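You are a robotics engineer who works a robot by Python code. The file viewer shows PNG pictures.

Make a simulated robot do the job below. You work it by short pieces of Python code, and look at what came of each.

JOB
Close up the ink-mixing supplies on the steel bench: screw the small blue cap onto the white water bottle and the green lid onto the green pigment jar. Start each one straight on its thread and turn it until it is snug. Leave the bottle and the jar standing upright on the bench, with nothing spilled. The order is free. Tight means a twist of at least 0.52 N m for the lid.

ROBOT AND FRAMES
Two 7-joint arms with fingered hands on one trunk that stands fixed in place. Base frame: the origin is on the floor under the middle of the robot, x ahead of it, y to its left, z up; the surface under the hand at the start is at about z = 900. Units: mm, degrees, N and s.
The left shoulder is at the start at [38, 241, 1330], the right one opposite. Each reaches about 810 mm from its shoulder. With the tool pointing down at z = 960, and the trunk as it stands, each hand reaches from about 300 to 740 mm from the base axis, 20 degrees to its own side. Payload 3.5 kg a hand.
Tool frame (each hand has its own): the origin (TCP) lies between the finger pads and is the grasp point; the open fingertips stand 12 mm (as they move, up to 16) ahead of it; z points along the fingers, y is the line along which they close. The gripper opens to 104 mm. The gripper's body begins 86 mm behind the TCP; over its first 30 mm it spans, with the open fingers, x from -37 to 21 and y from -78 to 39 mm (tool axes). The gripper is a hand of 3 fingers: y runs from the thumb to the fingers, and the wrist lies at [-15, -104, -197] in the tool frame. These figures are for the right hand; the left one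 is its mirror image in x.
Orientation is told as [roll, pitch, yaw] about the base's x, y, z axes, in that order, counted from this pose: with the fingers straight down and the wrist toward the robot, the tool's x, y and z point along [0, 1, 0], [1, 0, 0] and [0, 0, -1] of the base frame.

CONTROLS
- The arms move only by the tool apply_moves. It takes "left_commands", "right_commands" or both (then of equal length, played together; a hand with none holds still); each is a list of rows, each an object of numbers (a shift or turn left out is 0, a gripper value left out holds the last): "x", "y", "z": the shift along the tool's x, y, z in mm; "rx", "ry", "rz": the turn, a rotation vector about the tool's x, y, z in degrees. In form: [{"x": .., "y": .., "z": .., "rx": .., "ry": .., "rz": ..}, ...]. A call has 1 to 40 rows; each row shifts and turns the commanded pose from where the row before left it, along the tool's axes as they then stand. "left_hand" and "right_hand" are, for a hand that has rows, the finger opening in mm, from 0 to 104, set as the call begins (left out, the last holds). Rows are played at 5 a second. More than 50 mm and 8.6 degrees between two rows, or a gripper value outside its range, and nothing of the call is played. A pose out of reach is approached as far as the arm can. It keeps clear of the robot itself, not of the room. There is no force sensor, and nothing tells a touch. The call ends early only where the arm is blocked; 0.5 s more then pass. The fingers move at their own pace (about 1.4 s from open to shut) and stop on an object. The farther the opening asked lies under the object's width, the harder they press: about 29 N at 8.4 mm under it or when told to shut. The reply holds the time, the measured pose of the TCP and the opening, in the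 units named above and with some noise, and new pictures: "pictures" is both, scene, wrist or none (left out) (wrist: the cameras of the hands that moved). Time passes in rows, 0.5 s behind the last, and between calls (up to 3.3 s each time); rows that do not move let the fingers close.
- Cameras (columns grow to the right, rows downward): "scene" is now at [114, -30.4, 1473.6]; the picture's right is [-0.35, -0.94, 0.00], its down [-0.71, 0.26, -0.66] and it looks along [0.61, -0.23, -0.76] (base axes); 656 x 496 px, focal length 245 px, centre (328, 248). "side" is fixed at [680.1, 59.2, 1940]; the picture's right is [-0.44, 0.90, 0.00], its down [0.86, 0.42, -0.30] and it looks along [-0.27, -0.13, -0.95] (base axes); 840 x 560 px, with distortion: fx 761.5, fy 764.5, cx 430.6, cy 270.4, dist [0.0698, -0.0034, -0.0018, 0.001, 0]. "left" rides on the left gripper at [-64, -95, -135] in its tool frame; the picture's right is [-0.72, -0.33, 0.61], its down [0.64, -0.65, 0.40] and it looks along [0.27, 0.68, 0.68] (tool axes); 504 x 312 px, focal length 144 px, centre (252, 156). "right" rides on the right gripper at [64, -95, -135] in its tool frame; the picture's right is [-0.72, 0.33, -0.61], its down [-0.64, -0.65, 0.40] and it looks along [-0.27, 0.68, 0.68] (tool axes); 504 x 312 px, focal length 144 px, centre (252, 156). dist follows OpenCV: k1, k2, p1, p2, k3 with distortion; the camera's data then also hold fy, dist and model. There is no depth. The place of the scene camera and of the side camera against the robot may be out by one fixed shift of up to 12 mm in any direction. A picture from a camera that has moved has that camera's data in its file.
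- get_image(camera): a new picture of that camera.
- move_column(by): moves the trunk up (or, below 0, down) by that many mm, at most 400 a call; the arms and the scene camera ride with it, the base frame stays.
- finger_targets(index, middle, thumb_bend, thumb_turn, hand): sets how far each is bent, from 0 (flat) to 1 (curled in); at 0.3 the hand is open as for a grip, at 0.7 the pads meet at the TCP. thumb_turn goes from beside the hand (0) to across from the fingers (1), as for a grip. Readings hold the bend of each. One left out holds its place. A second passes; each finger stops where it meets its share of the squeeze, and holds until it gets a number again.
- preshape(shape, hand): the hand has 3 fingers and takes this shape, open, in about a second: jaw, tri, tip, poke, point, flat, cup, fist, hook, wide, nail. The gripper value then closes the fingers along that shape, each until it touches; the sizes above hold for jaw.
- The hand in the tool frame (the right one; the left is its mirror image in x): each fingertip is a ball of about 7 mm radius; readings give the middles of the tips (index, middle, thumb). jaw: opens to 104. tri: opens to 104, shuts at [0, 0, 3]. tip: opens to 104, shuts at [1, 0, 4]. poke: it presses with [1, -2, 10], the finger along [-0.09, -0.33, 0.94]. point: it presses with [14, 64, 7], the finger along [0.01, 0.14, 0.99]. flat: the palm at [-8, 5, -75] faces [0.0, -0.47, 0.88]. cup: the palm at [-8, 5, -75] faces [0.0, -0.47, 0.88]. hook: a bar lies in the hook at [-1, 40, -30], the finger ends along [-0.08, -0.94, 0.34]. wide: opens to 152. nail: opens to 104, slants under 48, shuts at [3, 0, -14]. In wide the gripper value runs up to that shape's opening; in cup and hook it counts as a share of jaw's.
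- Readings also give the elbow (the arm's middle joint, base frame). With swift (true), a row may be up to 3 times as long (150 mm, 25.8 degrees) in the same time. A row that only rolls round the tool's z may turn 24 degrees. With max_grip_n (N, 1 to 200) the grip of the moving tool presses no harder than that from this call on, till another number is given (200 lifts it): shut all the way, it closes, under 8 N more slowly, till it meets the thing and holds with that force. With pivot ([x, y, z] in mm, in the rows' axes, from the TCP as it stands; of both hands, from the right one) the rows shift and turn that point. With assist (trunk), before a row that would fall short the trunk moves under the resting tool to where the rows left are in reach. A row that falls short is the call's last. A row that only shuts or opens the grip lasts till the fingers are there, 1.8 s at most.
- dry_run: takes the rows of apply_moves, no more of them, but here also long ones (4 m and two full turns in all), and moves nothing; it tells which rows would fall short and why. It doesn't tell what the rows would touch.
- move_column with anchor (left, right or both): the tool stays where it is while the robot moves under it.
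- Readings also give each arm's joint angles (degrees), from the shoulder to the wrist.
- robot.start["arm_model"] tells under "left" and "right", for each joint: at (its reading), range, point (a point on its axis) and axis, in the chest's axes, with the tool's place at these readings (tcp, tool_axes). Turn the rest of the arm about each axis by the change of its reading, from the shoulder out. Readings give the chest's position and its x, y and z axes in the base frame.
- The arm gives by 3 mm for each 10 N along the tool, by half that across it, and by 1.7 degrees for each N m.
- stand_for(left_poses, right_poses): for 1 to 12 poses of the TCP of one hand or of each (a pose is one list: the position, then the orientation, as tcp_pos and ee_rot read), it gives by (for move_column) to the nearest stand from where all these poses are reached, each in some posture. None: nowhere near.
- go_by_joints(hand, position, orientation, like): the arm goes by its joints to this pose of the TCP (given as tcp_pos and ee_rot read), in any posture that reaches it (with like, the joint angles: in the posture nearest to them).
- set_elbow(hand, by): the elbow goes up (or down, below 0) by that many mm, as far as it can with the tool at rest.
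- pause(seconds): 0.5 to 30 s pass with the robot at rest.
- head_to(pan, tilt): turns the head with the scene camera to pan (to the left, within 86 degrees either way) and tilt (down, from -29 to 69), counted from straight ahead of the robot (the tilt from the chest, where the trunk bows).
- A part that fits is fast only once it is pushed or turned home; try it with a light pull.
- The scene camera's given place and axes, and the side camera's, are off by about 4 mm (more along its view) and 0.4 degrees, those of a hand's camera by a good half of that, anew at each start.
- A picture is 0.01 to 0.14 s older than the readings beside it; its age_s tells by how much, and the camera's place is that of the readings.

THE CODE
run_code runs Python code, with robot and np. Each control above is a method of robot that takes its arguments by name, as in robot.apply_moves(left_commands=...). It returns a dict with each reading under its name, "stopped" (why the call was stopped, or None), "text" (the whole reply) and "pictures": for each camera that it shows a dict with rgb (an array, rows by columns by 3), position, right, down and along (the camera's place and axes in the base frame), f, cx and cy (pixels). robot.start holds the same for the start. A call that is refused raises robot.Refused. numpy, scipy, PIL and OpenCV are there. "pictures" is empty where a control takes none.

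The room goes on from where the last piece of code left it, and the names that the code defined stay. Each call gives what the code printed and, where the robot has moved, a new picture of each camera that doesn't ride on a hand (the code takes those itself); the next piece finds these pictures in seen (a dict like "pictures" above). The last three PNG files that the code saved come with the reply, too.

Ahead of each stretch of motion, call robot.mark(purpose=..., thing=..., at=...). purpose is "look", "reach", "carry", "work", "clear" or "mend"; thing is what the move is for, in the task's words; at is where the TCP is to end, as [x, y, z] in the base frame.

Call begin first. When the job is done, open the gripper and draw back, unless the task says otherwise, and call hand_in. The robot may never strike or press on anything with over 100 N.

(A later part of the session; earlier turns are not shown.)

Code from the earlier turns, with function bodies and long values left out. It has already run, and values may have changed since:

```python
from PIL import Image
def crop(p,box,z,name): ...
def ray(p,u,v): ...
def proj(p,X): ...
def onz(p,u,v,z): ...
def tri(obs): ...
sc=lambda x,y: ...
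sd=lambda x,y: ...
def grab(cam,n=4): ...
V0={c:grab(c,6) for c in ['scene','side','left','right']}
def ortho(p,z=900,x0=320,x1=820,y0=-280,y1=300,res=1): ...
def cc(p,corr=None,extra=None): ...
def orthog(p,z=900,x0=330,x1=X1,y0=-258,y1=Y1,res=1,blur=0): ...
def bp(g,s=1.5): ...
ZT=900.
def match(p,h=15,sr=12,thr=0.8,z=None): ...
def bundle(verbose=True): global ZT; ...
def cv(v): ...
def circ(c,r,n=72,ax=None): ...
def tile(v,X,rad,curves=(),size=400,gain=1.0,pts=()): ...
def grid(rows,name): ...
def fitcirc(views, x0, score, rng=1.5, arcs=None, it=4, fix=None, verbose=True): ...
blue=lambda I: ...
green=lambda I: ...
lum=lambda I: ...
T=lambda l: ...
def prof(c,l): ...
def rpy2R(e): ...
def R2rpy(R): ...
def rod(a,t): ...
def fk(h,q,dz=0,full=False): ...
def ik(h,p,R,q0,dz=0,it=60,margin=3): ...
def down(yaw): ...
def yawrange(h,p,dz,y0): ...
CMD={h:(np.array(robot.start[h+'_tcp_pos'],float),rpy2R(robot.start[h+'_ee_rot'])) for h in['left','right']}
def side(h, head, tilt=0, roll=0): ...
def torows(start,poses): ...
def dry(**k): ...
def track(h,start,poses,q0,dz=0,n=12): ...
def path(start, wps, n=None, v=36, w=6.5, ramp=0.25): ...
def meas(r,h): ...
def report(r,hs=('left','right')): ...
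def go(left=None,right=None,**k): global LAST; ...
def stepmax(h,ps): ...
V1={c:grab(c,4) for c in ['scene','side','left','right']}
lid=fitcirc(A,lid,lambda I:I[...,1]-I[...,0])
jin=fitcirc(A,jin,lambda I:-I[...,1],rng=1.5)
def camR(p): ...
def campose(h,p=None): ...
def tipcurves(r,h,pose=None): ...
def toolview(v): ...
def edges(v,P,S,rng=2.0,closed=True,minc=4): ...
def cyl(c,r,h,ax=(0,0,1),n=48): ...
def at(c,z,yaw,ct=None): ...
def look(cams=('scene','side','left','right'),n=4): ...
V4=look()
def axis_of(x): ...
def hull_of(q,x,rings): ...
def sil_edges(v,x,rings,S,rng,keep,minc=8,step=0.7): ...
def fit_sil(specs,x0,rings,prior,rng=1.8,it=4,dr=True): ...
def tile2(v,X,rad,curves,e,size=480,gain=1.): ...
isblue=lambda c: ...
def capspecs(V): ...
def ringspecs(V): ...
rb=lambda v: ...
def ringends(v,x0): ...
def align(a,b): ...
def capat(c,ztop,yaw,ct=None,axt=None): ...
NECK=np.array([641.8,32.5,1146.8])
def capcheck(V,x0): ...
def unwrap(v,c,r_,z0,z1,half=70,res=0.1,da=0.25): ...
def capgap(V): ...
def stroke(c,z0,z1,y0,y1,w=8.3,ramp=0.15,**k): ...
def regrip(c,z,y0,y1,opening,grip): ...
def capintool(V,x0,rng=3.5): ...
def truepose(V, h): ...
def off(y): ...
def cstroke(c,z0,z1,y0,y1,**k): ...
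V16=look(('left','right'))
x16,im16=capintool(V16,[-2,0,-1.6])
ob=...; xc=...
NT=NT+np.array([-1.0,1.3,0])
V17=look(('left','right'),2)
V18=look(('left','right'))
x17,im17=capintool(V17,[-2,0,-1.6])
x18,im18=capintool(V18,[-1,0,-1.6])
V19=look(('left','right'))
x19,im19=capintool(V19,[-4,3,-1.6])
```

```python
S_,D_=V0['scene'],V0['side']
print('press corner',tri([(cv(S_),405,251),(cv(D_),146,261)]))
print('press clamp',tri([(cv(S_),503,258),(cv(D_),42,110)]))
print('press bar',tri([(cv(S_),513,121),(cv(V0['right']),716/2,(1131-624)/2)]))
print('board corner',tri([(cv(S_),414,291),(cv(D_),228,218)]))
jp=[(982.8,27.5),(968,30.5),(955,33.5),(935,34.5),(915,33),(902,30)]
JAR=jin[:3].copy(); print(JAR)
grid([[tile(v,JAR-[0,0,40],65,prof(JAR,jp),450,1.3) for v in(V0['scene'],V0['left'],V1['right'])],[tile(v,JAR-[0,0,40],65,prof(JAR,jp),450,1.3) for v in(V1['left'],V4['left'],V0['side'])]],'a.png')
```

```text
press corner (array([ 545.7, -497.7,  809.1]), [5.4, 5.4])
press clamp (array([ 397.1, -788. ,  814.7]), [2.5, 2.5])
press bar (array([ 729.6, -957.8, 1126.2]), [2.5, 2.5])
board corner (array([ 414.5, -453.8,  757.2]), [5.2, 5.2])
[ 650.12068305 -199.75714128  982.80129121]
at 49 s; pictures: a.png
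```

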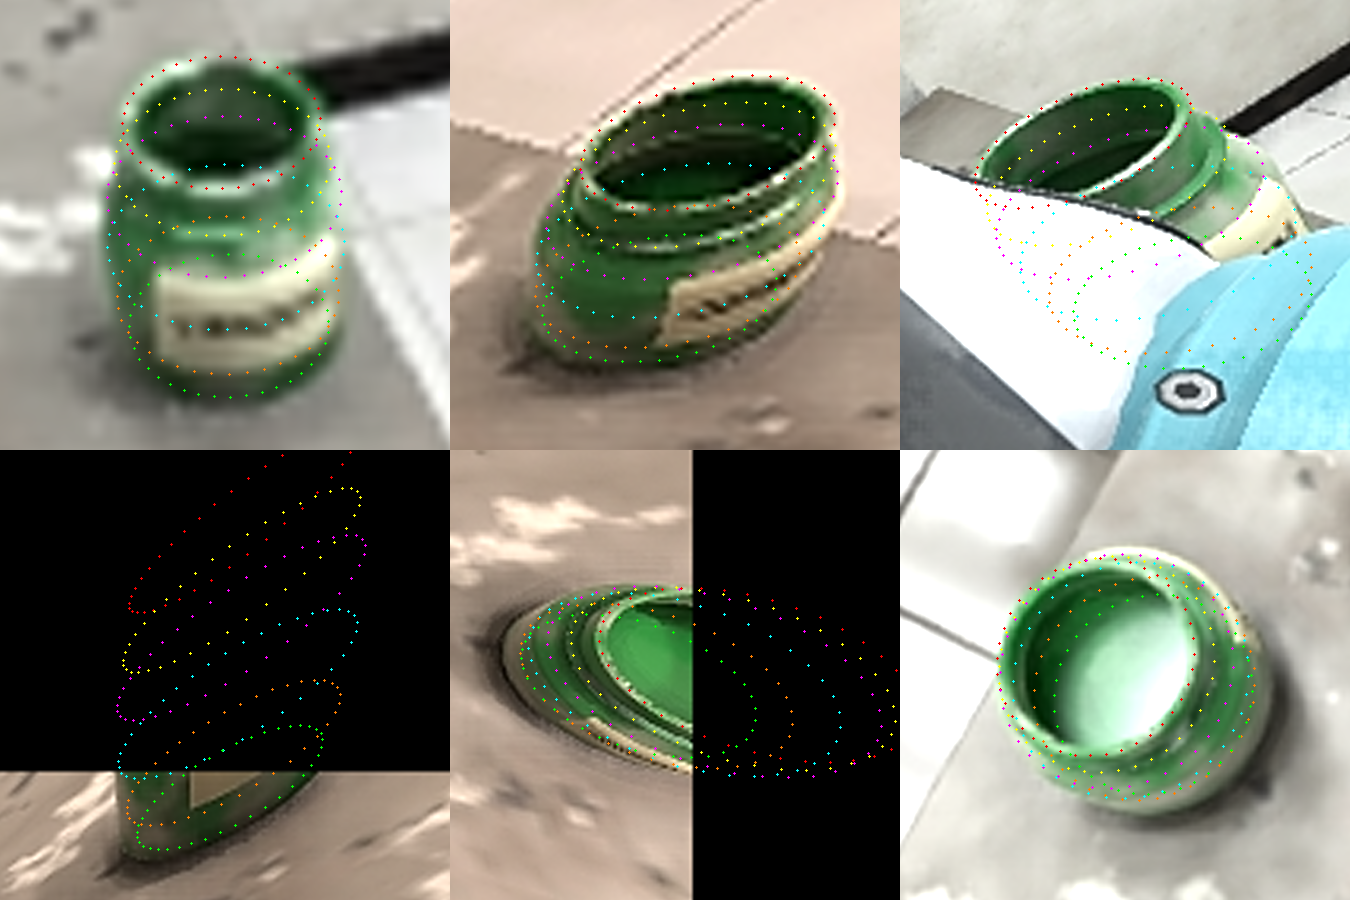

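```python
def spheres(h,p,R,q,opening=104):
    s=1 if h=='right' else -1; o=opening/2+7
    L=[]
    def seg(a,b,ra,rb,n=5):
        for t in np.linspace(0,1,n): L.append((*(np.array(a,float)*(1-t)+np.array(b,float)*t),ra*(1-t)+rb*t))
    for x in(6,-11):
        seg([s*x,o,3],[s*x*1.4,o*0.4+35,-45],8,11); seg([s*x*1.4,o*0.4+35,-45],[s*x*1.3,25,-95],11,13)
    seg([0,-o,2],[0,-o*0.4-20,-55],8,13); seg([0,-o*0.4-20,-55],[-s*3,-22,-105],13,22)
    seg([-s*8,15,-95],[-s*12,-55,-140],28,36); seg([-s*12,-65,-150],[-s*15,-104,-197],42,50,3)
    seg([s*64,-95,-135],[s*20,-90,-160],26,12,3)
    L=np.array(L); L[:,:3]=L[:,:3]@R.T+p
    pts=fk(h,q,0,True)[2]; A_=[]
    for t in np.linspace(0,1,7): A_.append((*(pts[3]*(1-t)+pts[5]*t),48))
    for t in np.linspace(0.3,1,5): A_.append((*(pts[1]*(1-t)+pts[3]*t),58))
    return np.vstack([L,A_])
def cyld(S,c,r_,z0,z1):
    dr=np.hypot(S[:,0]-c[0],S[:,1]-c[1])-r_; dz=np.maximum(S[:,2]-z1,z0-S[:,2])
    return (np.where((dr>0)&(dz>0),np.hypot(dr,dz),np.maximum(dr,dz))-S[:,3]).min()
def check(pl,pr,ol=80,orr=104,jar=None,start=None):
    n=max(len(pl),len(pr)); pl=list(pl)+[pl[-1]]*(n-len(pl)); pr=list(pr)+[pr[-1]]*(n-len(pr))
    q={h:np.array(LAST[h+'_joint angles']) for h in('left','right')} if start is None else dict(start)
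    for i in range(n):
        S={};E=[]
        for h,ps,o in(('left',pl,ol),('right',pr,orr)):
            q[h],e=ik(h,*ps[i],q[h]); S[h]=spheres(h,*ps[i],q[h],o);E.append(round(e))
        d=(np.linalg.norm(S['left'][:,None,:3]-S['right'][None,:,:3],axis=2)-S['left'][:,3:]-S['right'][:,3]).min()
        f=lambda h:(round(min(cyld(S[h],[640,31],42,899,1075),cyld(S[h],[640,31],31,1075,1105),cyld(S[h],[640,31],21,1105,1150))),round(cyld(S[h],JAR if jar is None else jar,35.5,899,983)),round(((S[h][:,2]-S[h][:,3]-899)[(S[h][:,0]+S[h][:,3]>326)]).min()))
        print(i,'LR',round(d),'L(bottle,jar,bench)',f('left'),'R',f('right'),'ik',E,pl[i][0].round(),pr[i][0].round())
    return q
RJ=side('right',66,20); GJ=np.array([650.2,-199.8,930.])
# true commanded poses, re-anchored where the bench fits showed an offset
pL,RL=CMD['left']; pR,RR=CMD['right']
LIDP=np.array([450.1,-143.9])
pr=path(CMD['right'],[(pR-RR[:,2]*65,RR),([615,-150,1038],side('right',67,6)),([618,-245,1012],side('right',66,15)),(GJ-RJ[:,2]*62+[0,0,8],RJ)],v=34)
pl=path(CMD['left'],[(pL+[-3,0,40],RL),([560,-10,1190],down(-25)),([470,-115,1090],down(-12)),([450.1,-141.5,965],down(-10))],n=len(pr)+5)
print(stepmax('left',pl),stepmax('right',pr))
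qq=check(pl,pr); dry(left=pl,right=pr+[pr[-1]]*5);
```

```text
(19, np.float64(38.5), np.float64(4.7)) (14, np.float64(38.8), np.float64(3.0))
0 LR 90 L(bottle,jar,bench) (13, 228, 241) R (7, 83, 72) ik [0, 0] [ 639.   38. 1151.] [ 638.   27. 1036.]
1 LR 104 L(bottle,jar,bench) (15, 237, 254) R (9, 74, 72) ik [0, 0] [ 639.   38. 1164.] [ 631.   14. 1036.]
2 LR 124 L(bottle,jar,bench) (27, 250, 271) R (18, 60, 72) ik [0, 0] [ 638.   38. 1181.] [ 621.   -7. 1036.]
3 LR 139 L(bottle,jar,bench) (31, 255, 278) R (40, 42, 73) ik [0, 0] [ 633.   37. 1188.] [ 616.  -37. 1036.]
4 LR 151 L(bottle,jar,bench) (29, 249, 279) R (59, 31, 79) ik [0, 0] [ 610.   24. 1189.] [ 615.  -69. 1037.]
5 LR 152 L(bottle,jar,bench) (35, 241, 280) R (83, 29, 86) ik [0, 0] [ 578.    3. 1190.] [ 615. -101. 1037.]
6 LR 151 L(bottle,jar,bench) (52, 235, 279) R (111, 33, 92) ik [0, 0] [ 554.  -16. 1189.] [ 615. -134. 1038.]
7 LR 149 L(bottle,jar,bench) (71, 224, 272) R (140, 34, 99) ik [0, 0] [ 534.  -35. 1182.] [ 615. -167. 1037.]
8 LR 151 L(bottle,jar,bench) (93, 207, 256) R (175, 28, 103) ik [0, 0] [ 515.  -57. 1166.] [ 616. -205. 1031.]
9 LR 152 L(bottle,jar,bench) (114, 188, 235) R (203, 30, 101) ik [0, 0] [ 498.  -78. 1145.] [ 617. -236. 1020.]
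10 LR 146 L(bottle,jar,bench) (126, 169, 212) R (214, 34, 86) ik [0, 0] [ 483.  -97. 1122.] [ 619. -248. 1004.]
11 LR 143 L(bottle,jar,bench) (136, 153, 188) R (217, 34, 63) ik [0, 0] [ 473. -112. 1098.] [ 623. -252.  981.]
12 LR 138 L(bottle,jar,bench) (143, 140, 164) R (217, 36, 46) ik [0, 0] [ 465. -121. 1074.] [ 626. -253.  965.]
13 LR 122 L(bottle,jar,bench) (148, 128, 138) R (217, 36, 41) ik [0, 0] [ 459. -129. 1048.] [ 627. -253.  959.]
14 LR 106 L(bottle,jar,bench) (154, 120, 110) R (217, 36, 41) ik [0, 0] [ 454. -136. 1020.] [ 627. -253.  959.]
15 LR 96 L(bottle,jar,bench) (159, 116, 87) R (217, 36, 41) ik [0, 0] [ 451. -139.  997.] [ 627. -253.  959.]
16 LR 92 L(bottle,jar,bench) (160, 113, 69) R (217, 36, 41) ik [0, 0] [ 450. -141.  979.] [ 627. -253.  959.]
17 LR 89 L(bottle,jar,bench) (161, 111, 59) R (217, 36, 41) ik [0, 0] [ 450. -141.  969.] [ 627. -253.  959.]
18 LR 89 L(bottle,jar,bench) (161, 110, 55) R (217, 36, 41) ik [0, 0] [ 450. -142.  965.] [ 627. -253.  959.]
every row is in reach
left fingertips at the last pose, as now bent (base frame): [[470.0, -157.0, 961.0], [470.0, -136.0, 963.0], [426.0, -149.0, 963.0]]
right fingertips at the last pose, as now bent (base frame): [[668.0, -266.0, 962.0], [666.0, -271.0, 946.0], [585.0, -232.0, 958.0]]
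at 49 s; pictures: scene, side
```

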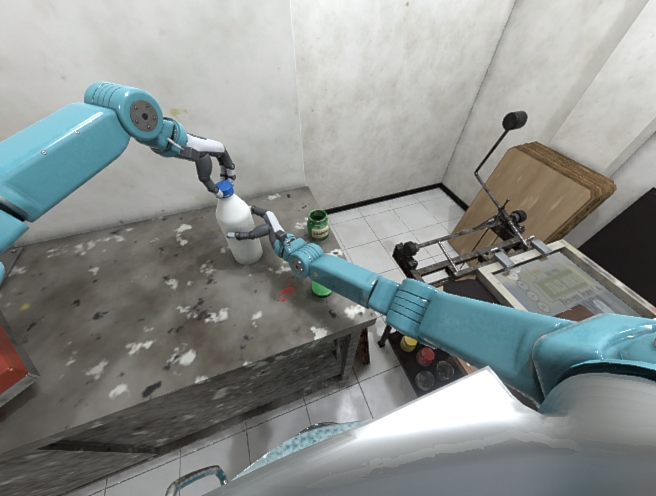

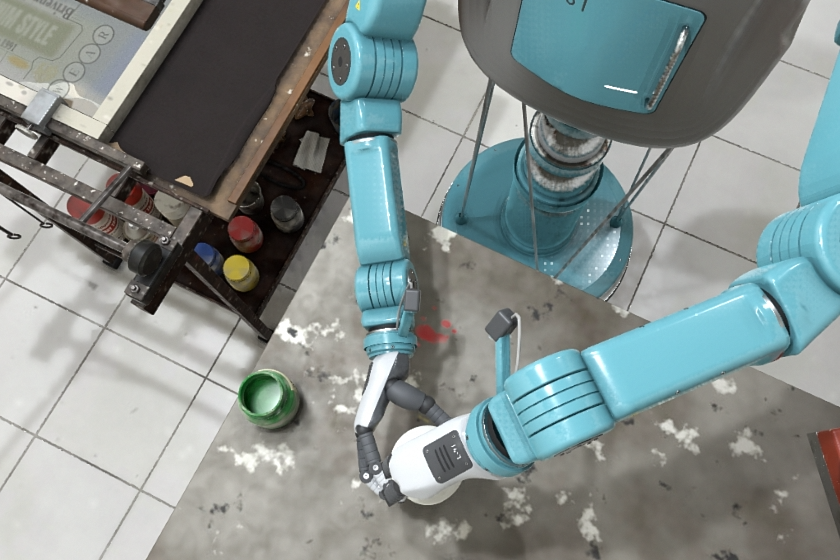

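```python
robot.mark(purpose='clear',thing='small blue cap and white water bottle',at=(pL+[-3,0,40]).round(1).tolist())
r=go(left=[CMD['left']],left_hand=80)
r=go(right=[CMD['right']],right_hand=104)
robot.mark(purpose='reach',thing='green lid (left hand) and green pigment jar (right hand)',at=[450.1,-141.5,912])
r=go(left=pl,right=pr)
V20=look(); print(truepose(V20,'left'),truepose(V20,'right'))
Image.fromarray(np.concatenate([V20['left']['rgb'],V20['right']['rgb']],0)).resize((504*2,624*2),Image.BICUBIC).save('a.png')
```

```text
t 50.2 stopped None chest [18.8, 0.2, 1330.3]
left [ 640.3   34.6 1147.7] [0.0, -0.1, -39.2] dp [ 0.9 -3.5  0.9] drot [-0.06 -0.08 -0.2 ] open 78.7 
   tips [[-5.9, 46.8, 3.5], [10.6, 46.6, 4.4], [0.2, -47.7, 3.9]] q [88.3, 11.2, -75.9, 53.2, 77.3, -60.6, 1.8] elbow [340.9, 272.0, 1313.1]
right [ 638.3   30.4 1034.2] [90.1, -0.2, -21.9] dp [-2.  -0.5 -1.8] drot [ 0.02 -0.22  0.1 ] open 74.5 
   tips [[5.2, 44.1, 5.5], [-10.8, 44.7, 3.6], [0.0, -46.2, 3.2]] q [40.6, 5.5, -49.5, 52.5, -136.1, -12.5, -102.1] elbow [237.1, -248.7, 1100.0]
t 51.6 stopped None chest [18.4, 0.1, 1330.3]
left [ 638.9   34.4 1146.5] [0.0, -0.2, -39.2] dp [-0.5 -3.7 -0.3] drot [-0.13 -0.16 -0.2 ] open 79.0 
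   tips [[-5.9, 46.8, 3.5], [10.6, 46.6, 4.4], [0.2, -47.7, 3.9]] q [88.3, 11.2, -75.9, 53.2, 77.3, -60.6, 1.8] elbow [340.9, 272.0, 1313.1]
right [ 637.9   30.3 1034.7] [90.1, -0.1, -21.9] dp [-2.4 -0.6 -1.3] drot [ 0.06 -0.13  0.1 ] open 102.9 
   tips [[6.9, 57.2, 3.0], [-11.1, 59.0, 4.0], [0.3, -60.3, 2.3]] q [40.5, 5.6, -49.4, 52.7, -136.0, -12.3, -102.1] elbow [236.9, -250.3, 1102.8]
t 55.7 stopped None chest [18.2, 0.5, 1330.8]
left [ 450.3 -145.1  966. ] [0.1, 0.0, -10.3] dp [ 0.2 -3.6  1. ] drot [ 0.1  -0.02 -0.3 ] open 79.0 
   tips [[-5.9, 46.8, 3.5], [10.6, 46.6, 4.4], [0.2, -47.7, 3.9]] q [67.3, -9.8, -93.3, 73.5, 28.8, -76.5, 81.4] elbow [301.9, 162.4, 1204.9]
right [ 626.  -252.9  958.7] [70.0, -0.2, -23.7] dp [-0.5  0.1 -0.5] drot [-0.08 -0.18  0.3 ] open 102.9 
   tips [[6.9, 57.2, 3.0], [-11.1, 59.0, 4.0], [0.3, -60.3, 2.3]] q [52.3, 41.1, -83.1, 53.8, -139.0, -21.5, -72.6] elbow [230.0, -418.0, 1173.4]
left cam-pose [ 449.5 -146.2  965.3] [  0.06   0.03 -10.46] dp [-0.6 -4.7  0.3] drot [ 0.07  0.02 -0.46]
right cam-pose [ 626.2 -254.7  960.1] [ 70.06  -0.29 -23.69] dp [-0.3 -1.6  0.9] drot [-0.06 -0.29  0.31]
(array([ 449.4, -145.2,  966.5]), array([  0.07,   0.07, -10.26]), 22) (array([ 626. , -254. ,  959.7]), array([ 70.17,  -0.28, -23.66]), 20)
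at 56 s; pictures: scene, side, a.png
```

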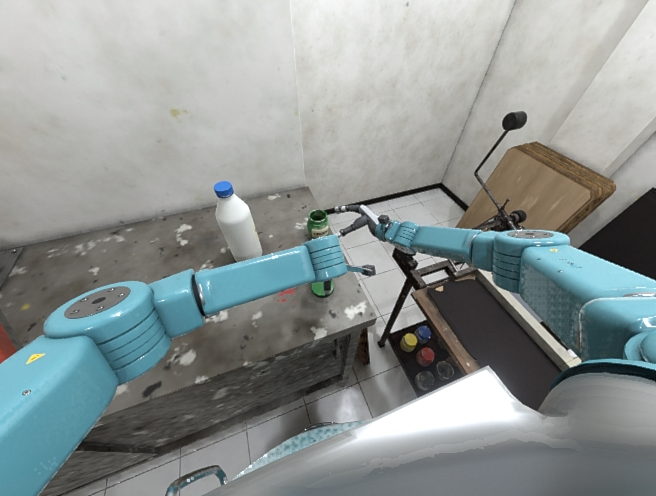

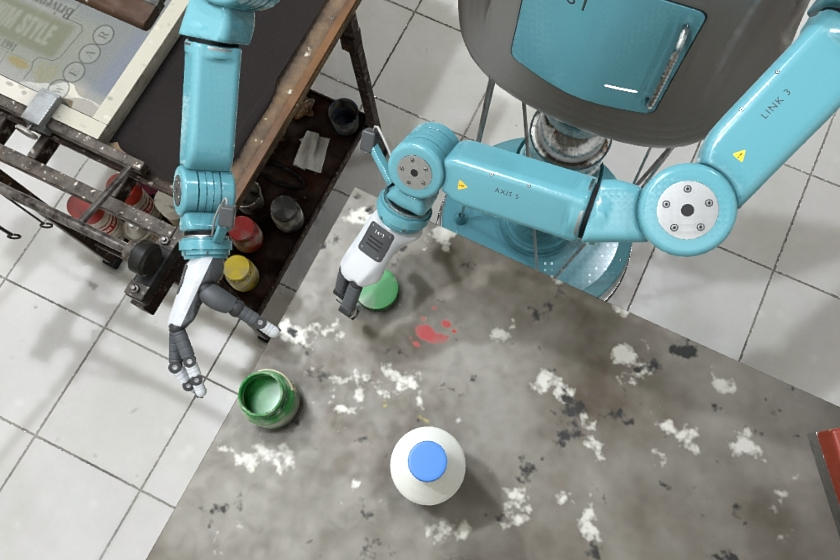

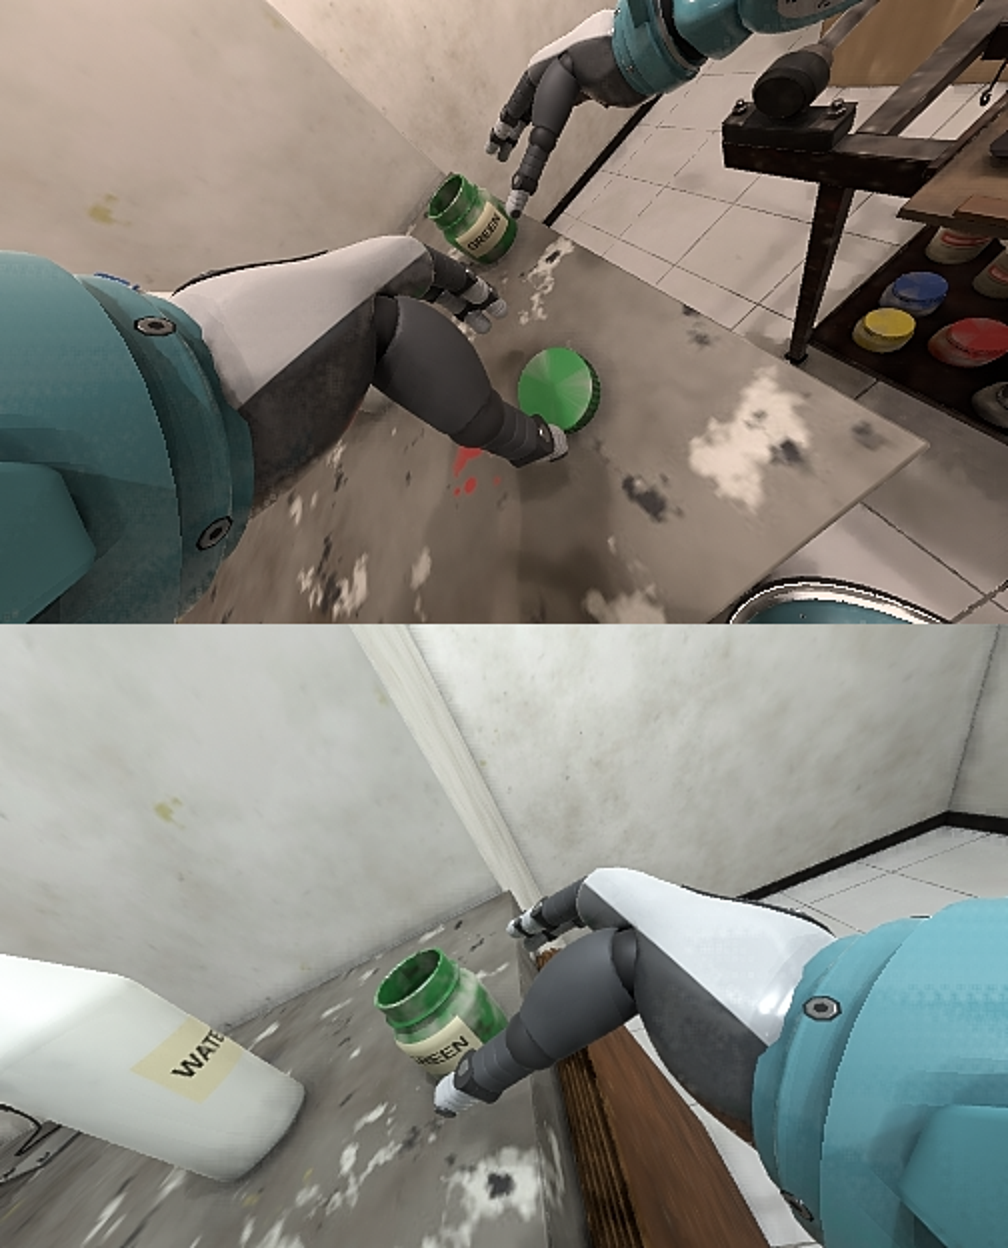

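```python
lid2=fitcirc([V20['left']],lid,lambda I:I[...,1]-I[...,0],fix=[2])
lid3=fitcirc([V20['left'],V0['side'],V0['scene'],V0['right']],lid,lambda I:I[...,1])
jp=[(982.8,27.5),(968,30.5),(952,35.5),(906,35.5)]
grid([[tile(V20['left'],lid[:3],45,prof(lid,[(lid[2],lid[3]),(ZT,lid[3])]),480,1.3),tile(V20['left'],JAR-[0,0,40],65,prof(JAR,jp),480,1.2),tile(V20['right'],JAR-[0,0,40],65,prof(JAR,jp),480)]],'a.png')
```

```text
[ 450.39 -143.82  912.73   30.43] [(53, 0.17)]
[ 449.84 -143.61  913.83   30.32] [(67, 0.1), (72, 0.1), (64, 0.2), (72, 0.2)]
at 56 s; pictures: a.png
```

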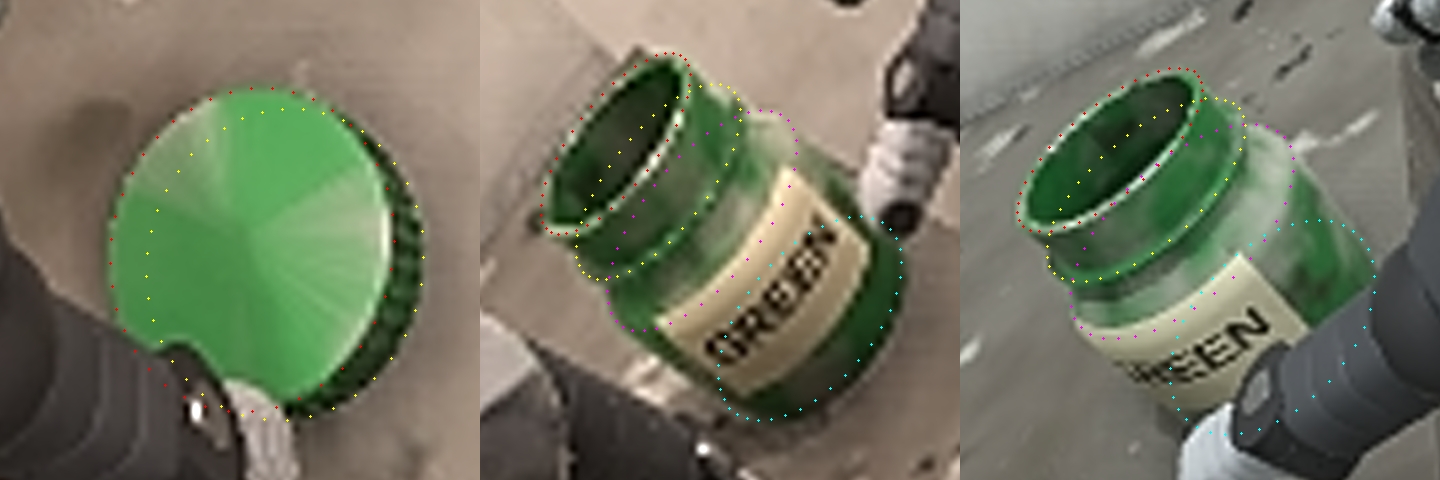

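```python
CMD['left']=(np.array([449.7,-145.3,966.2]),rpy2R([0.07,0.04,-10.3]))
CMD['right']=(np.array([626.0,-253.8,959.4]),rpy2R([70.1,-0.25,-23.68]))
LID=np.array([450.2,-143.8,913.2])
GL=np.array([*LID[:2],911.5])+down(-10)[:,0]*1.2
GJ=np.array([650.2,-199.8,930.])+0.5*RJ[:,1]
pl=path(CMD['left'],[(GL,down(-10))],n=7,ramp=0.4); pr=path(CMD['right'],[(GJ,RJ)],n=7,ramp=0.4)
r=go(left=pl,right=pr)
V21=look(); print(truepose(V21,'left'),truepose(V21,'right'))
grid([[tile(V21['left'],lid[:3],55,prof(lid,[(lid[2],lid[3]),(ZT,lid[3])]),480,1.3),tile(V21['side'],JAR-[0,0,50],80,prof(JAR,[(935,35.5)])+tipcurves(r,'right'),480,1.2),tile(V21['right'],JAR-[0,0,40],75,prof(JAR,jp),480)]],'a.png')
```

```text
t 57.4 stopped None chest [18.3, 0.6, 1331.1]
left [ 450.1 -141.   911.6] [0.1, 0.0, -9.7] dp [-0.3  1.6  0.1] drot [ 0.1  -0.02  0.3 ] open 79.0 
   tips [[-5.9, 46.8, 3.5], [10.6, 46.6, 4.4], [0.2, -47.7, 3.9]] q [59.7, -11.1, -93.0, 65.6, 21.7, -70.8, 80.0] elbow [278.8, 156.3, 1169.4]
right [ 648.9 -199.3  927.8] [70.2, -0.1, -24.1] dp [-1.8  0.7 -2.2] drot [ 0.14 -0.17 -0.1 ] open 102.9 
   tips [[6.9, 57.2, 3.0], [-11.1, 59.0, 4.0], [0.3, -60.3, 2.3]] q [52.4, 26.8, -84.0, 37.1, -139.3, -24.2, -72.5] elbow [254.7, -349.1, 1150.0]
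left cam-pose [ 450.5 -141.6  911.1] [ 0.14 -0.   -9.77] dp [ 0.1  1.  -0.4] drot [ 0.14 -0.03  0.23]
right cam-pose [ 650.7 -201.1  928. ] [ 70.09  -0.28 -24.13] dp [ 0.1 -1.1 -2. ] drot [-0.03 -0.29 -0.13]
(array([ 450.9, -141.4,  912.3]), array([ 0.13, -0.02, -9.74]), 16) (array([ 649.9, -199.9,  928.5]), array([ 70.26,  -0.33, -24.21]), 11)
at 57 s; pictures: scene, side, a.png
```

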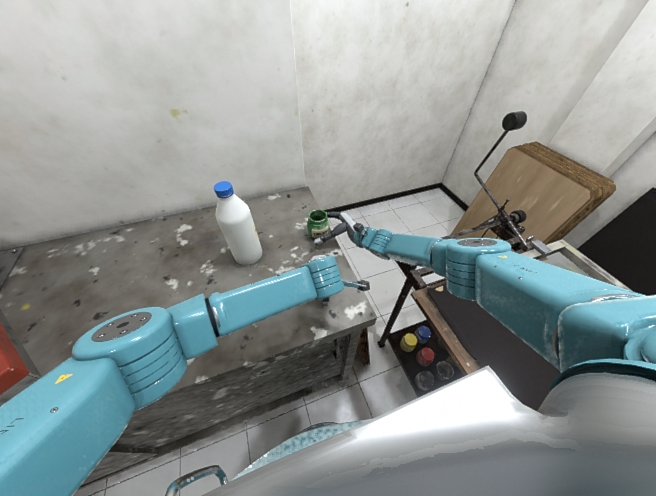

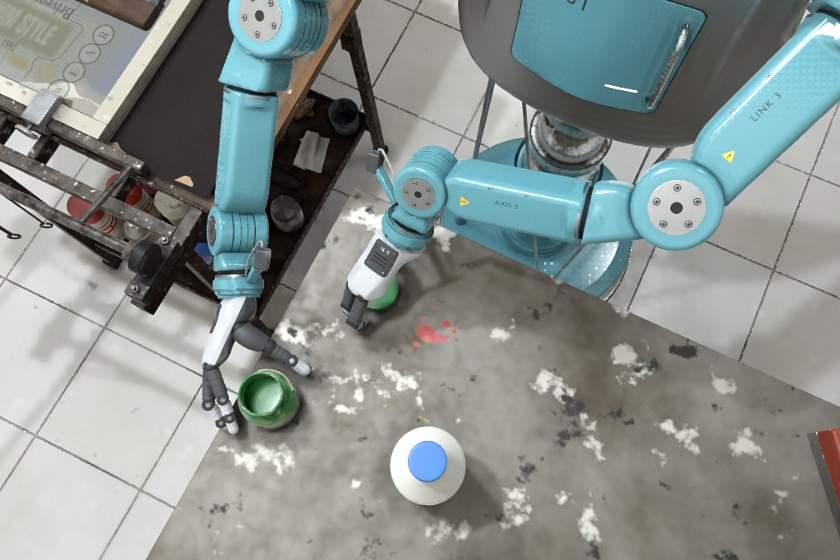

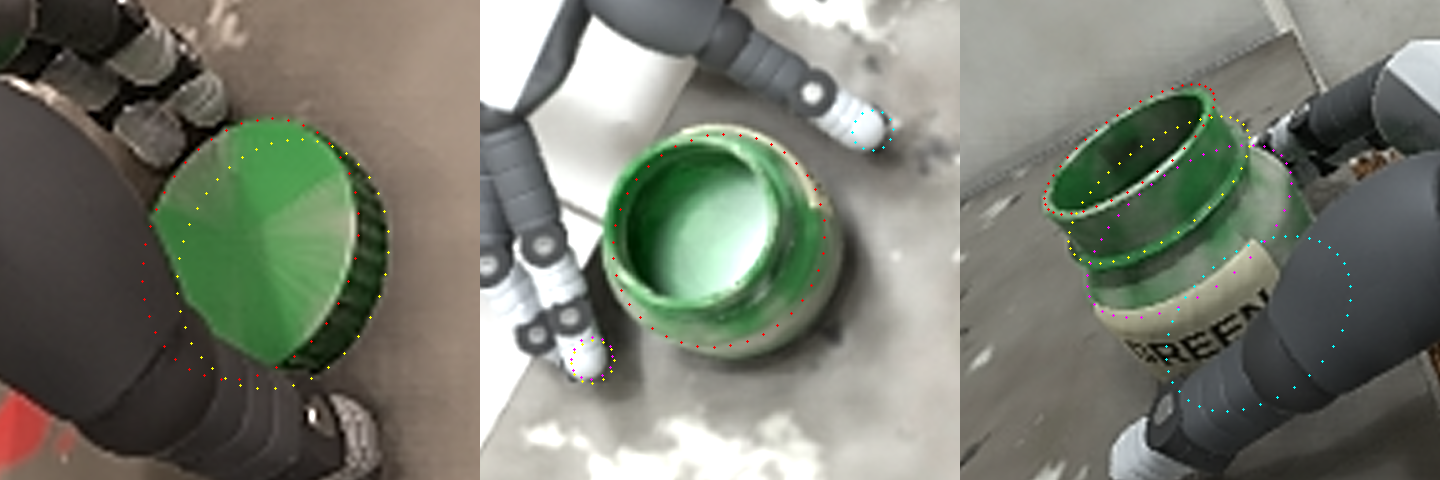

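```python
r=go(left=[CMD['left']],right=[CMD['right']],left_hand=0,right_hand=0,max_grip_n=24)
V22=look(); print(truepose(V22,'left'),truepose(V22,'right'))
grid([[tile(V22['left'],lid[:3],55,prof(lid,[(lid[2],lid[3]),(ZT,lid[3])]),480,1.3),tile(V22['side'],JAR-[0,0,50],80,prof(JAR,[(982.8,24.7)])+tipcurves(r,'right'),480,1.2),tile(V22['right'],JAR-[0,0,40],75,prof(JAR,jp),480)]],'a.png')
W=np.array([495,-65.])
GW=GJ+np.array([*(W-[650.2,-199.8]),0])
CT=np.array([-2.3,-0.3,-1.3]); AXT=np.array([0,0,-1.])
pr=path(CMD['right'],[(GJ+[-3,2,9],RJ),(GJ+[-30,25,14],RJ),(GW+[25,-21,14],RJ),(GW+[2,-2,8],RJ),(GW,RJ)],n=20,ramp=0.35)
pl=path(CMD['left'],[(GL+[1,3,50],down(-8)),([462,-110,1040],down(10)),([485,-75,1062],down(32)),capat(W,1040,44)],n=20,ramp=0.2)
pl=path(CMD['left'],[(GL+[1,3,50],down(-8)),([462,-110,1040],down(10)),([485,-75,1062],down(32)),capat(W,1045,44)],n=14,ramp=0.25)
pl=pl+path(pl[-1],[capat(W,1012,44)],n=6,ramp=0.4)
print(stepmax('left',pl),stepmax('right',pr))
qq=check(pl,pr,55,70,jar=W)
dry(left=pl+[capat(W,987,44)]+[capat(W,986,y) for y in np.linspace(44,-106,11)[1:]],right=pr+[pr[-1]]*11);
```

```text
t 59.6 stopped None chest [18.2, 0.5, 1331.1]
left [ 449.9 -141.2  911.8] [0.1, 0.0, -9.7] dp [-0.5  1.4  0.3] drot [ 0.1  -0.02  0.3 ] open 49.2 
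   tips [[-6.8, 32.5, 3.9], [11.7, 32.6, 3.9], [0.2, -35.1, 2.1]] q [59.7, -11.1, -93.0, 65.7, 21.7, -70.8, 80.1] elbow [278.8, 156.3, 1169.4]
right [ 648.9 -199.7  928.1] [70.2, -0.2, -24.1] dp [-1.8  0.3 -1.9] drot [ 0.1  -0.26 -0.1 ] open 75.9 
   tips [[5.4, 45.0, 7.7], [-11.2, 38.5, 3.4], [0.5, -40.4, 3.6]] q [52.4, 26.9, -83.9, 37.2, -139.3, -24.2, -72.6] elbow [254.7, -349.1, 1150.0]
left cam-pose [ 450.3 -141.8  911.3] [ 0.12 -0.01 -9.78] dp [-0.1  0.8 -0.2] drot [ 0.12 -0.04  0.22]
right cam-pose [ 650.9 -201.4  928.3] [ 70.09  -0.33 -24.18] dp [ 0.2 -1.4 -1.7] drot [-0.05 -0.34 -0.18]
(array([ 451. , -141.7,  911.2]), array([ 0.12, -0.03, -9.75]), 16) (array([ 650.2, -199. ,  928.1]), array([ 70.29,  -0.38, -24.16]), 14)
(20, np.float64(31.6), np.float64(5.8)) (20, np.float64(16.9), np.float64(0.0))
0 LR 77 L(bottle,jar,bench) (164, 22, 6) R (164, 122, 13) ik [0, 0] [ 450. -143.  916.] [ 650. -200.  931.]
1 LR 74 L(bottle,jar,bench) (163, 22, 21) R (163, 121, 17) ik [0, 0] [ 451. -142.  931.] [ 649. -199.  935.]
2 LR 70 L(bottle,jar,bench) (161, 22, 44) R (162, 118, 21) ik [0, 0] [ 451. -140.  954.] [ 647. -198.  939.]
3 LR 68 L(bottle,jar,bench) (154, 18, 73) R (159, 112, 23) ik [0, 0] [ 453. -136.  983.] [ 642. -194.  941.]
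4 LR 74 L(bottle,jar,bench) (142, 21, 102) R (153, 100, 25) ik [0, 0] [ 456. -126. 1012.] [ 634. -186.  943.]
5 LR 83 L(bottle,jar,bench) (129, 41, 125) R (147, 86, 26) ik [0, 0] [ 460. -114. 1035.] [ 622. -177.  944.]
6 LR 87 L(bottle,jar,bench) (118, 52, 136) R (141, 70, 26) ik [0, 0] [ 465. -104. 1046.] [ 611. -166.  944.]
7 LR 77 L(bottle,jar,bench) (108, 60, 144) R (135, 53, 26) ik [0, 0] [ 471.  -94. 1054.] [ 598. -155.  944.]
8 LR 69 L(bottle,jar,bench) (99, 65, 149) R (131, 37, 26) ik [0, 0] [ 478.  -85. 1059.] [ 586. -144.  944.]
9 LR 63 L(bottle,jar,bench) (92, 68, 152) R (128, 20, 26) ik [0, 0] [ 484.  -76. 1062.] [ 573. -133.  944.]
10 LR 59 L(bottle,jar,bench) (84, 65, 149) R (120, 3, 26) ik [0, 0] [ 489.  -70. 1059.] [ 560. -121.  944.]
11 LR 58 L(bottle,jar,bench) (77, 57, 141) R (112, -13, 26) ik [0, 0] [ 492.  -66. 1051.] [ 548. -110.  944.]
12 LR 58 L(bottle,jar,bench) (74, 52, 136) R (106, -28, 26) ik [0, 0] [ 493.  -64. 1046.] [535. -99. 944.]
13 LR 60 L(bottle,jar,bench) (73, 50, 134) R (103, -33, 26) ik [0, 0] [ 494.  -63. 1044.] [524. -89. 944.]
14 LR 61 L(bottle,jar,bench) (72, 48, 132) R (101, -23, 25) ik [0, 0] [ 494.  -63. 1042.] [513. -80. 943.]
15 LR 56 L(bottle,jar,bench) (72, 42, 126) R (101, -12, 23) ik [0, 0] [ 494.  -63. 1036.] [504. -72. 941.]
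16 LR 51 L(bottle,jar,bench) (72, 33, 117) R (101, -6, 20) ik [0, 0] [ 494.  -63. 1027.] [498. -68. 939.]
17 LR 46 L(bottle,jar,bench) (72, 24, 108) R (101, -4, 17) ik [0, 0] [ 494.  -63. 1018.] [496. -66. 935.]
18 LR 45 L(bottle,jar,bench) (72, 19, 103) R (101, -3, 13) ik [0, 0] [ 494.  -63. 1013.] [496. -65. 931.]
19 LR 44 L(bottle,jar,bench) (72, 17, 101) R (101, -3, 12) ik [0, 0] [ 494.  -63. 1011.] [495. -65. 930.]
every row is in reach
left fingertips at the last pose, as now bent (base frame): [[481.0, -94.0, 980.0], [498.0, -99.0, 980.0], [505.0, -32.0, 981.0]]
right fingertips at the last pose, as now bent (base frame): [[539.0, -75.0, 931.0], [531.0, -80.0, 917.0], [461.0, -44.0, 928.0]]
at 60 s; pictures: scene, side, a.png
```

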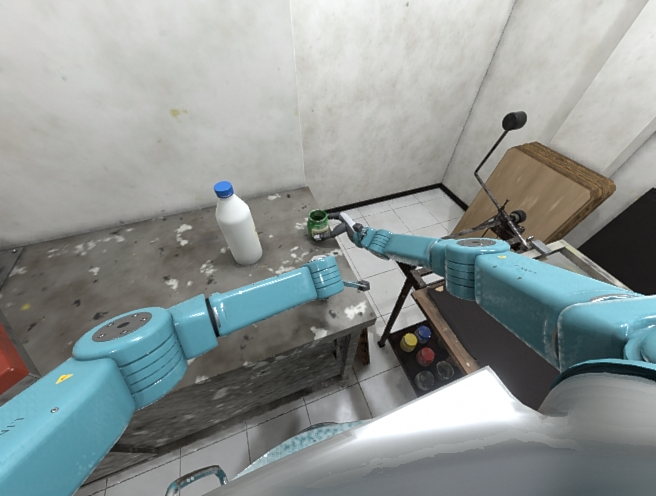

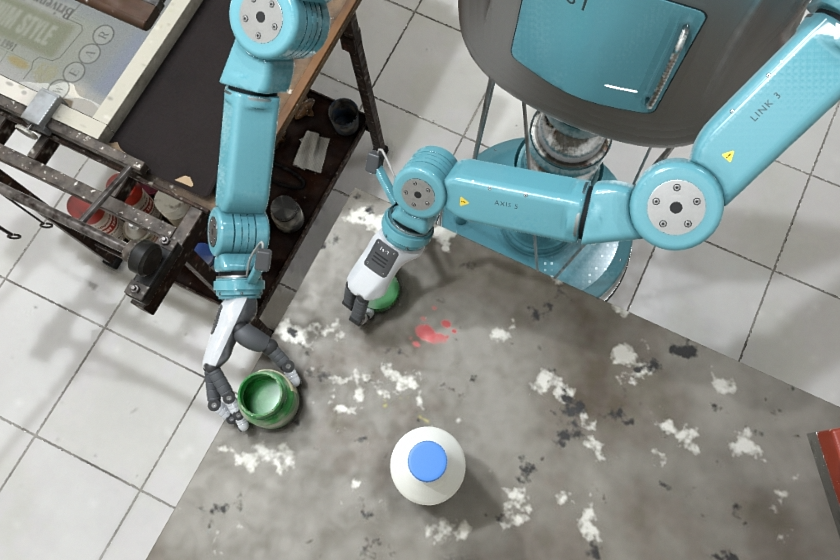

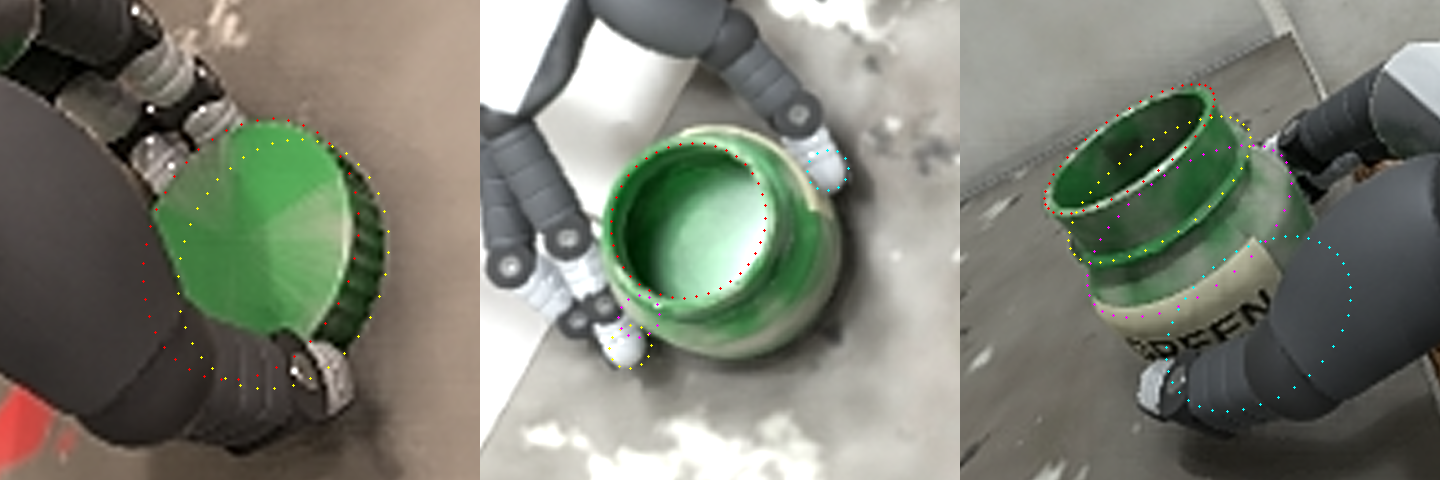

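```python
print(r['right_bend'],r['left_bend'])
VS=grab('side',8); VC=grab('scene',8); VL=grab('left',8)
grid([[tile(VS,JAR-[0,0,50],75,[],560,1.1),tile(VC,JAR-[0,0,50],85,[],560,1.2),tile(VL,JAR-[0,0,50],85,[],560,1.2)]],'a.png')
```

```text
[0.38, 0.46, 0.43, 0.99] [0.5, 0.51, 0.51, 1.0]
at 60 s; pictures: a.png
```

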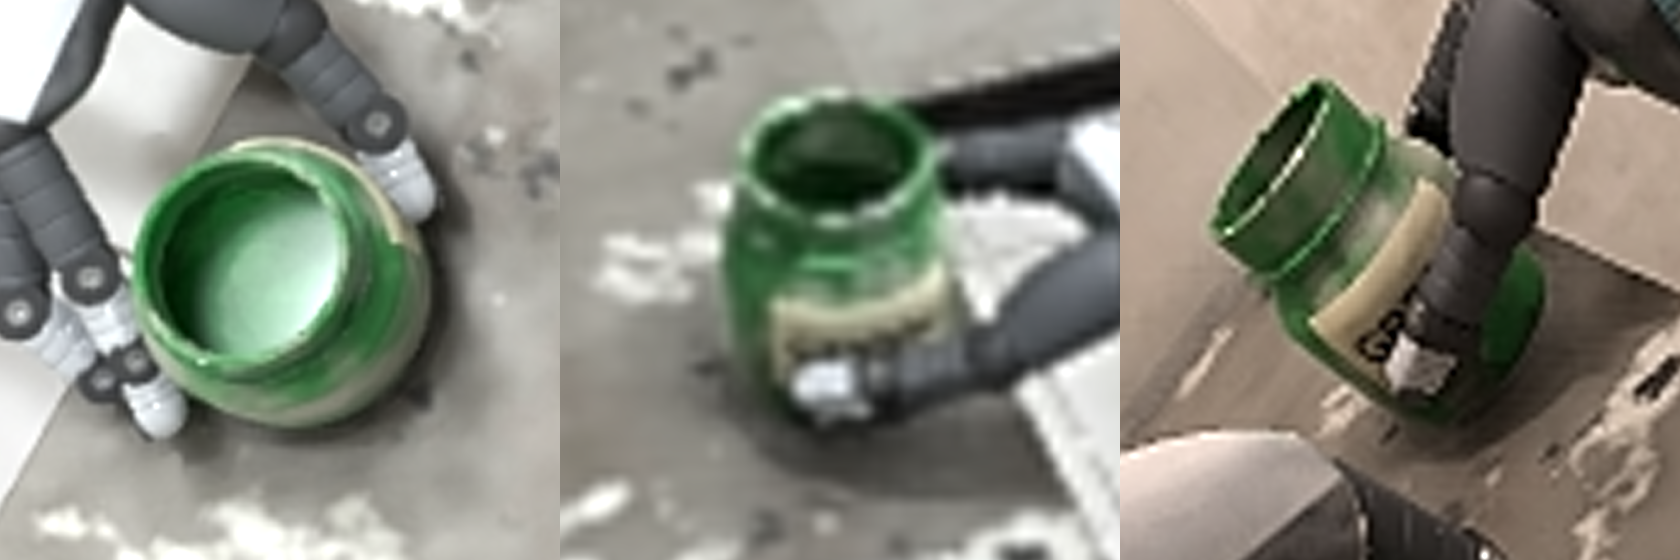

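```python
robot.mark(purpose='carry',thing='green pigment jar to the middle of the bench (right hand) and green lid over it (left hand)',at=GW.round(1).tolist())
r=go(left=path(CMD['left'],[(GL+[3,8,75],down(-4))],n=5,ramp=0.4),right=path(CMD['right'],[(GJ+[-3,3,13],RJ)],n=5,ramp=0.4))
V23=look(); print(truepose(V23,'left'),truepose(V23,'right'))
J2=JAR+[-3,3,13]
jp2=[(z+13,r_) for z,r_ in jp]
grid([[tile(V22['right'],JAR-[0,0,40],75,prof(JAR,jp),480),tile(V23['right'],J2-[0,0,40],75,prof(J2,jp2),480),tile(V23['left'],J2-[0,0,40],75,prof(J2,jp2),480)]],'a.png')
a=V22['right']['rgb'][100:260,170:330];b=V23['right']['rgb'][100:260,170:330]
Image.fromarray(np.concatenate([a,b,np.abs(a.astype(int)-b).astype(np.uint8)],1)).resize((1440,480),Image.BICUBIC).save('b.png')
```

```text
t 61.1 stopped None chest [18.3, -1.6, 1331.9]
left [ 454.2 -133.1  984.7] [-0.1, 0.4, -3.5] dp [ 0.8  1.5 -1.8] drot [-0.07  0.41  0.5 ] open 49.2 
   tips [[-6.8, 32.5, 3.9], [11.7, 32.6, 3.9], [0.2, -35.1, 2.1]] q [65.3, -9.3, -87.3, 75.6, 25.6, -84.3, 82.6] elbow [297.4, 161.7, 1198.2]
right [ 647.8 -197.8  941.2] [70.2, -0.1, -24.1] dp [ 0.1 -0.8 -1.8] drot [ 0.14 -0.17 -0.1 ] open 72.0 
   tips [[5.1, 43.1, 6.9], [-11.3, 38.2, 4.4], [-0.1, -39.6, 3.6]] q [51.9, 30.1, -81.0, 44.6, -138.0, -19.9, -76.2] elbow [245.4, -364.7, 1152.2]
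left cam-pose [ 454.  -133.4  985. ] [-0.09  0.31 -3.74] dp [ 0.6  1.2 -1.5] drot [-0.07  0.31  0.26]
right cam-pose [ 648.6 -198.4  941.1] [ 70.1   -0.18 -24.14] dp [ 1.  -1.4 -1.9] drot [ 0.02 -0.21 -0.14]
(array([ 453.8, -132.8,  984.3]), array([-0.15,  0.29, -3.68]), 29) (array([ 648.5, -197.1,  941.6]), array([ 70.21,  -0.29, -24.18]), 13)
at 61 s; pictures: scene, side, a.png, b.png
```

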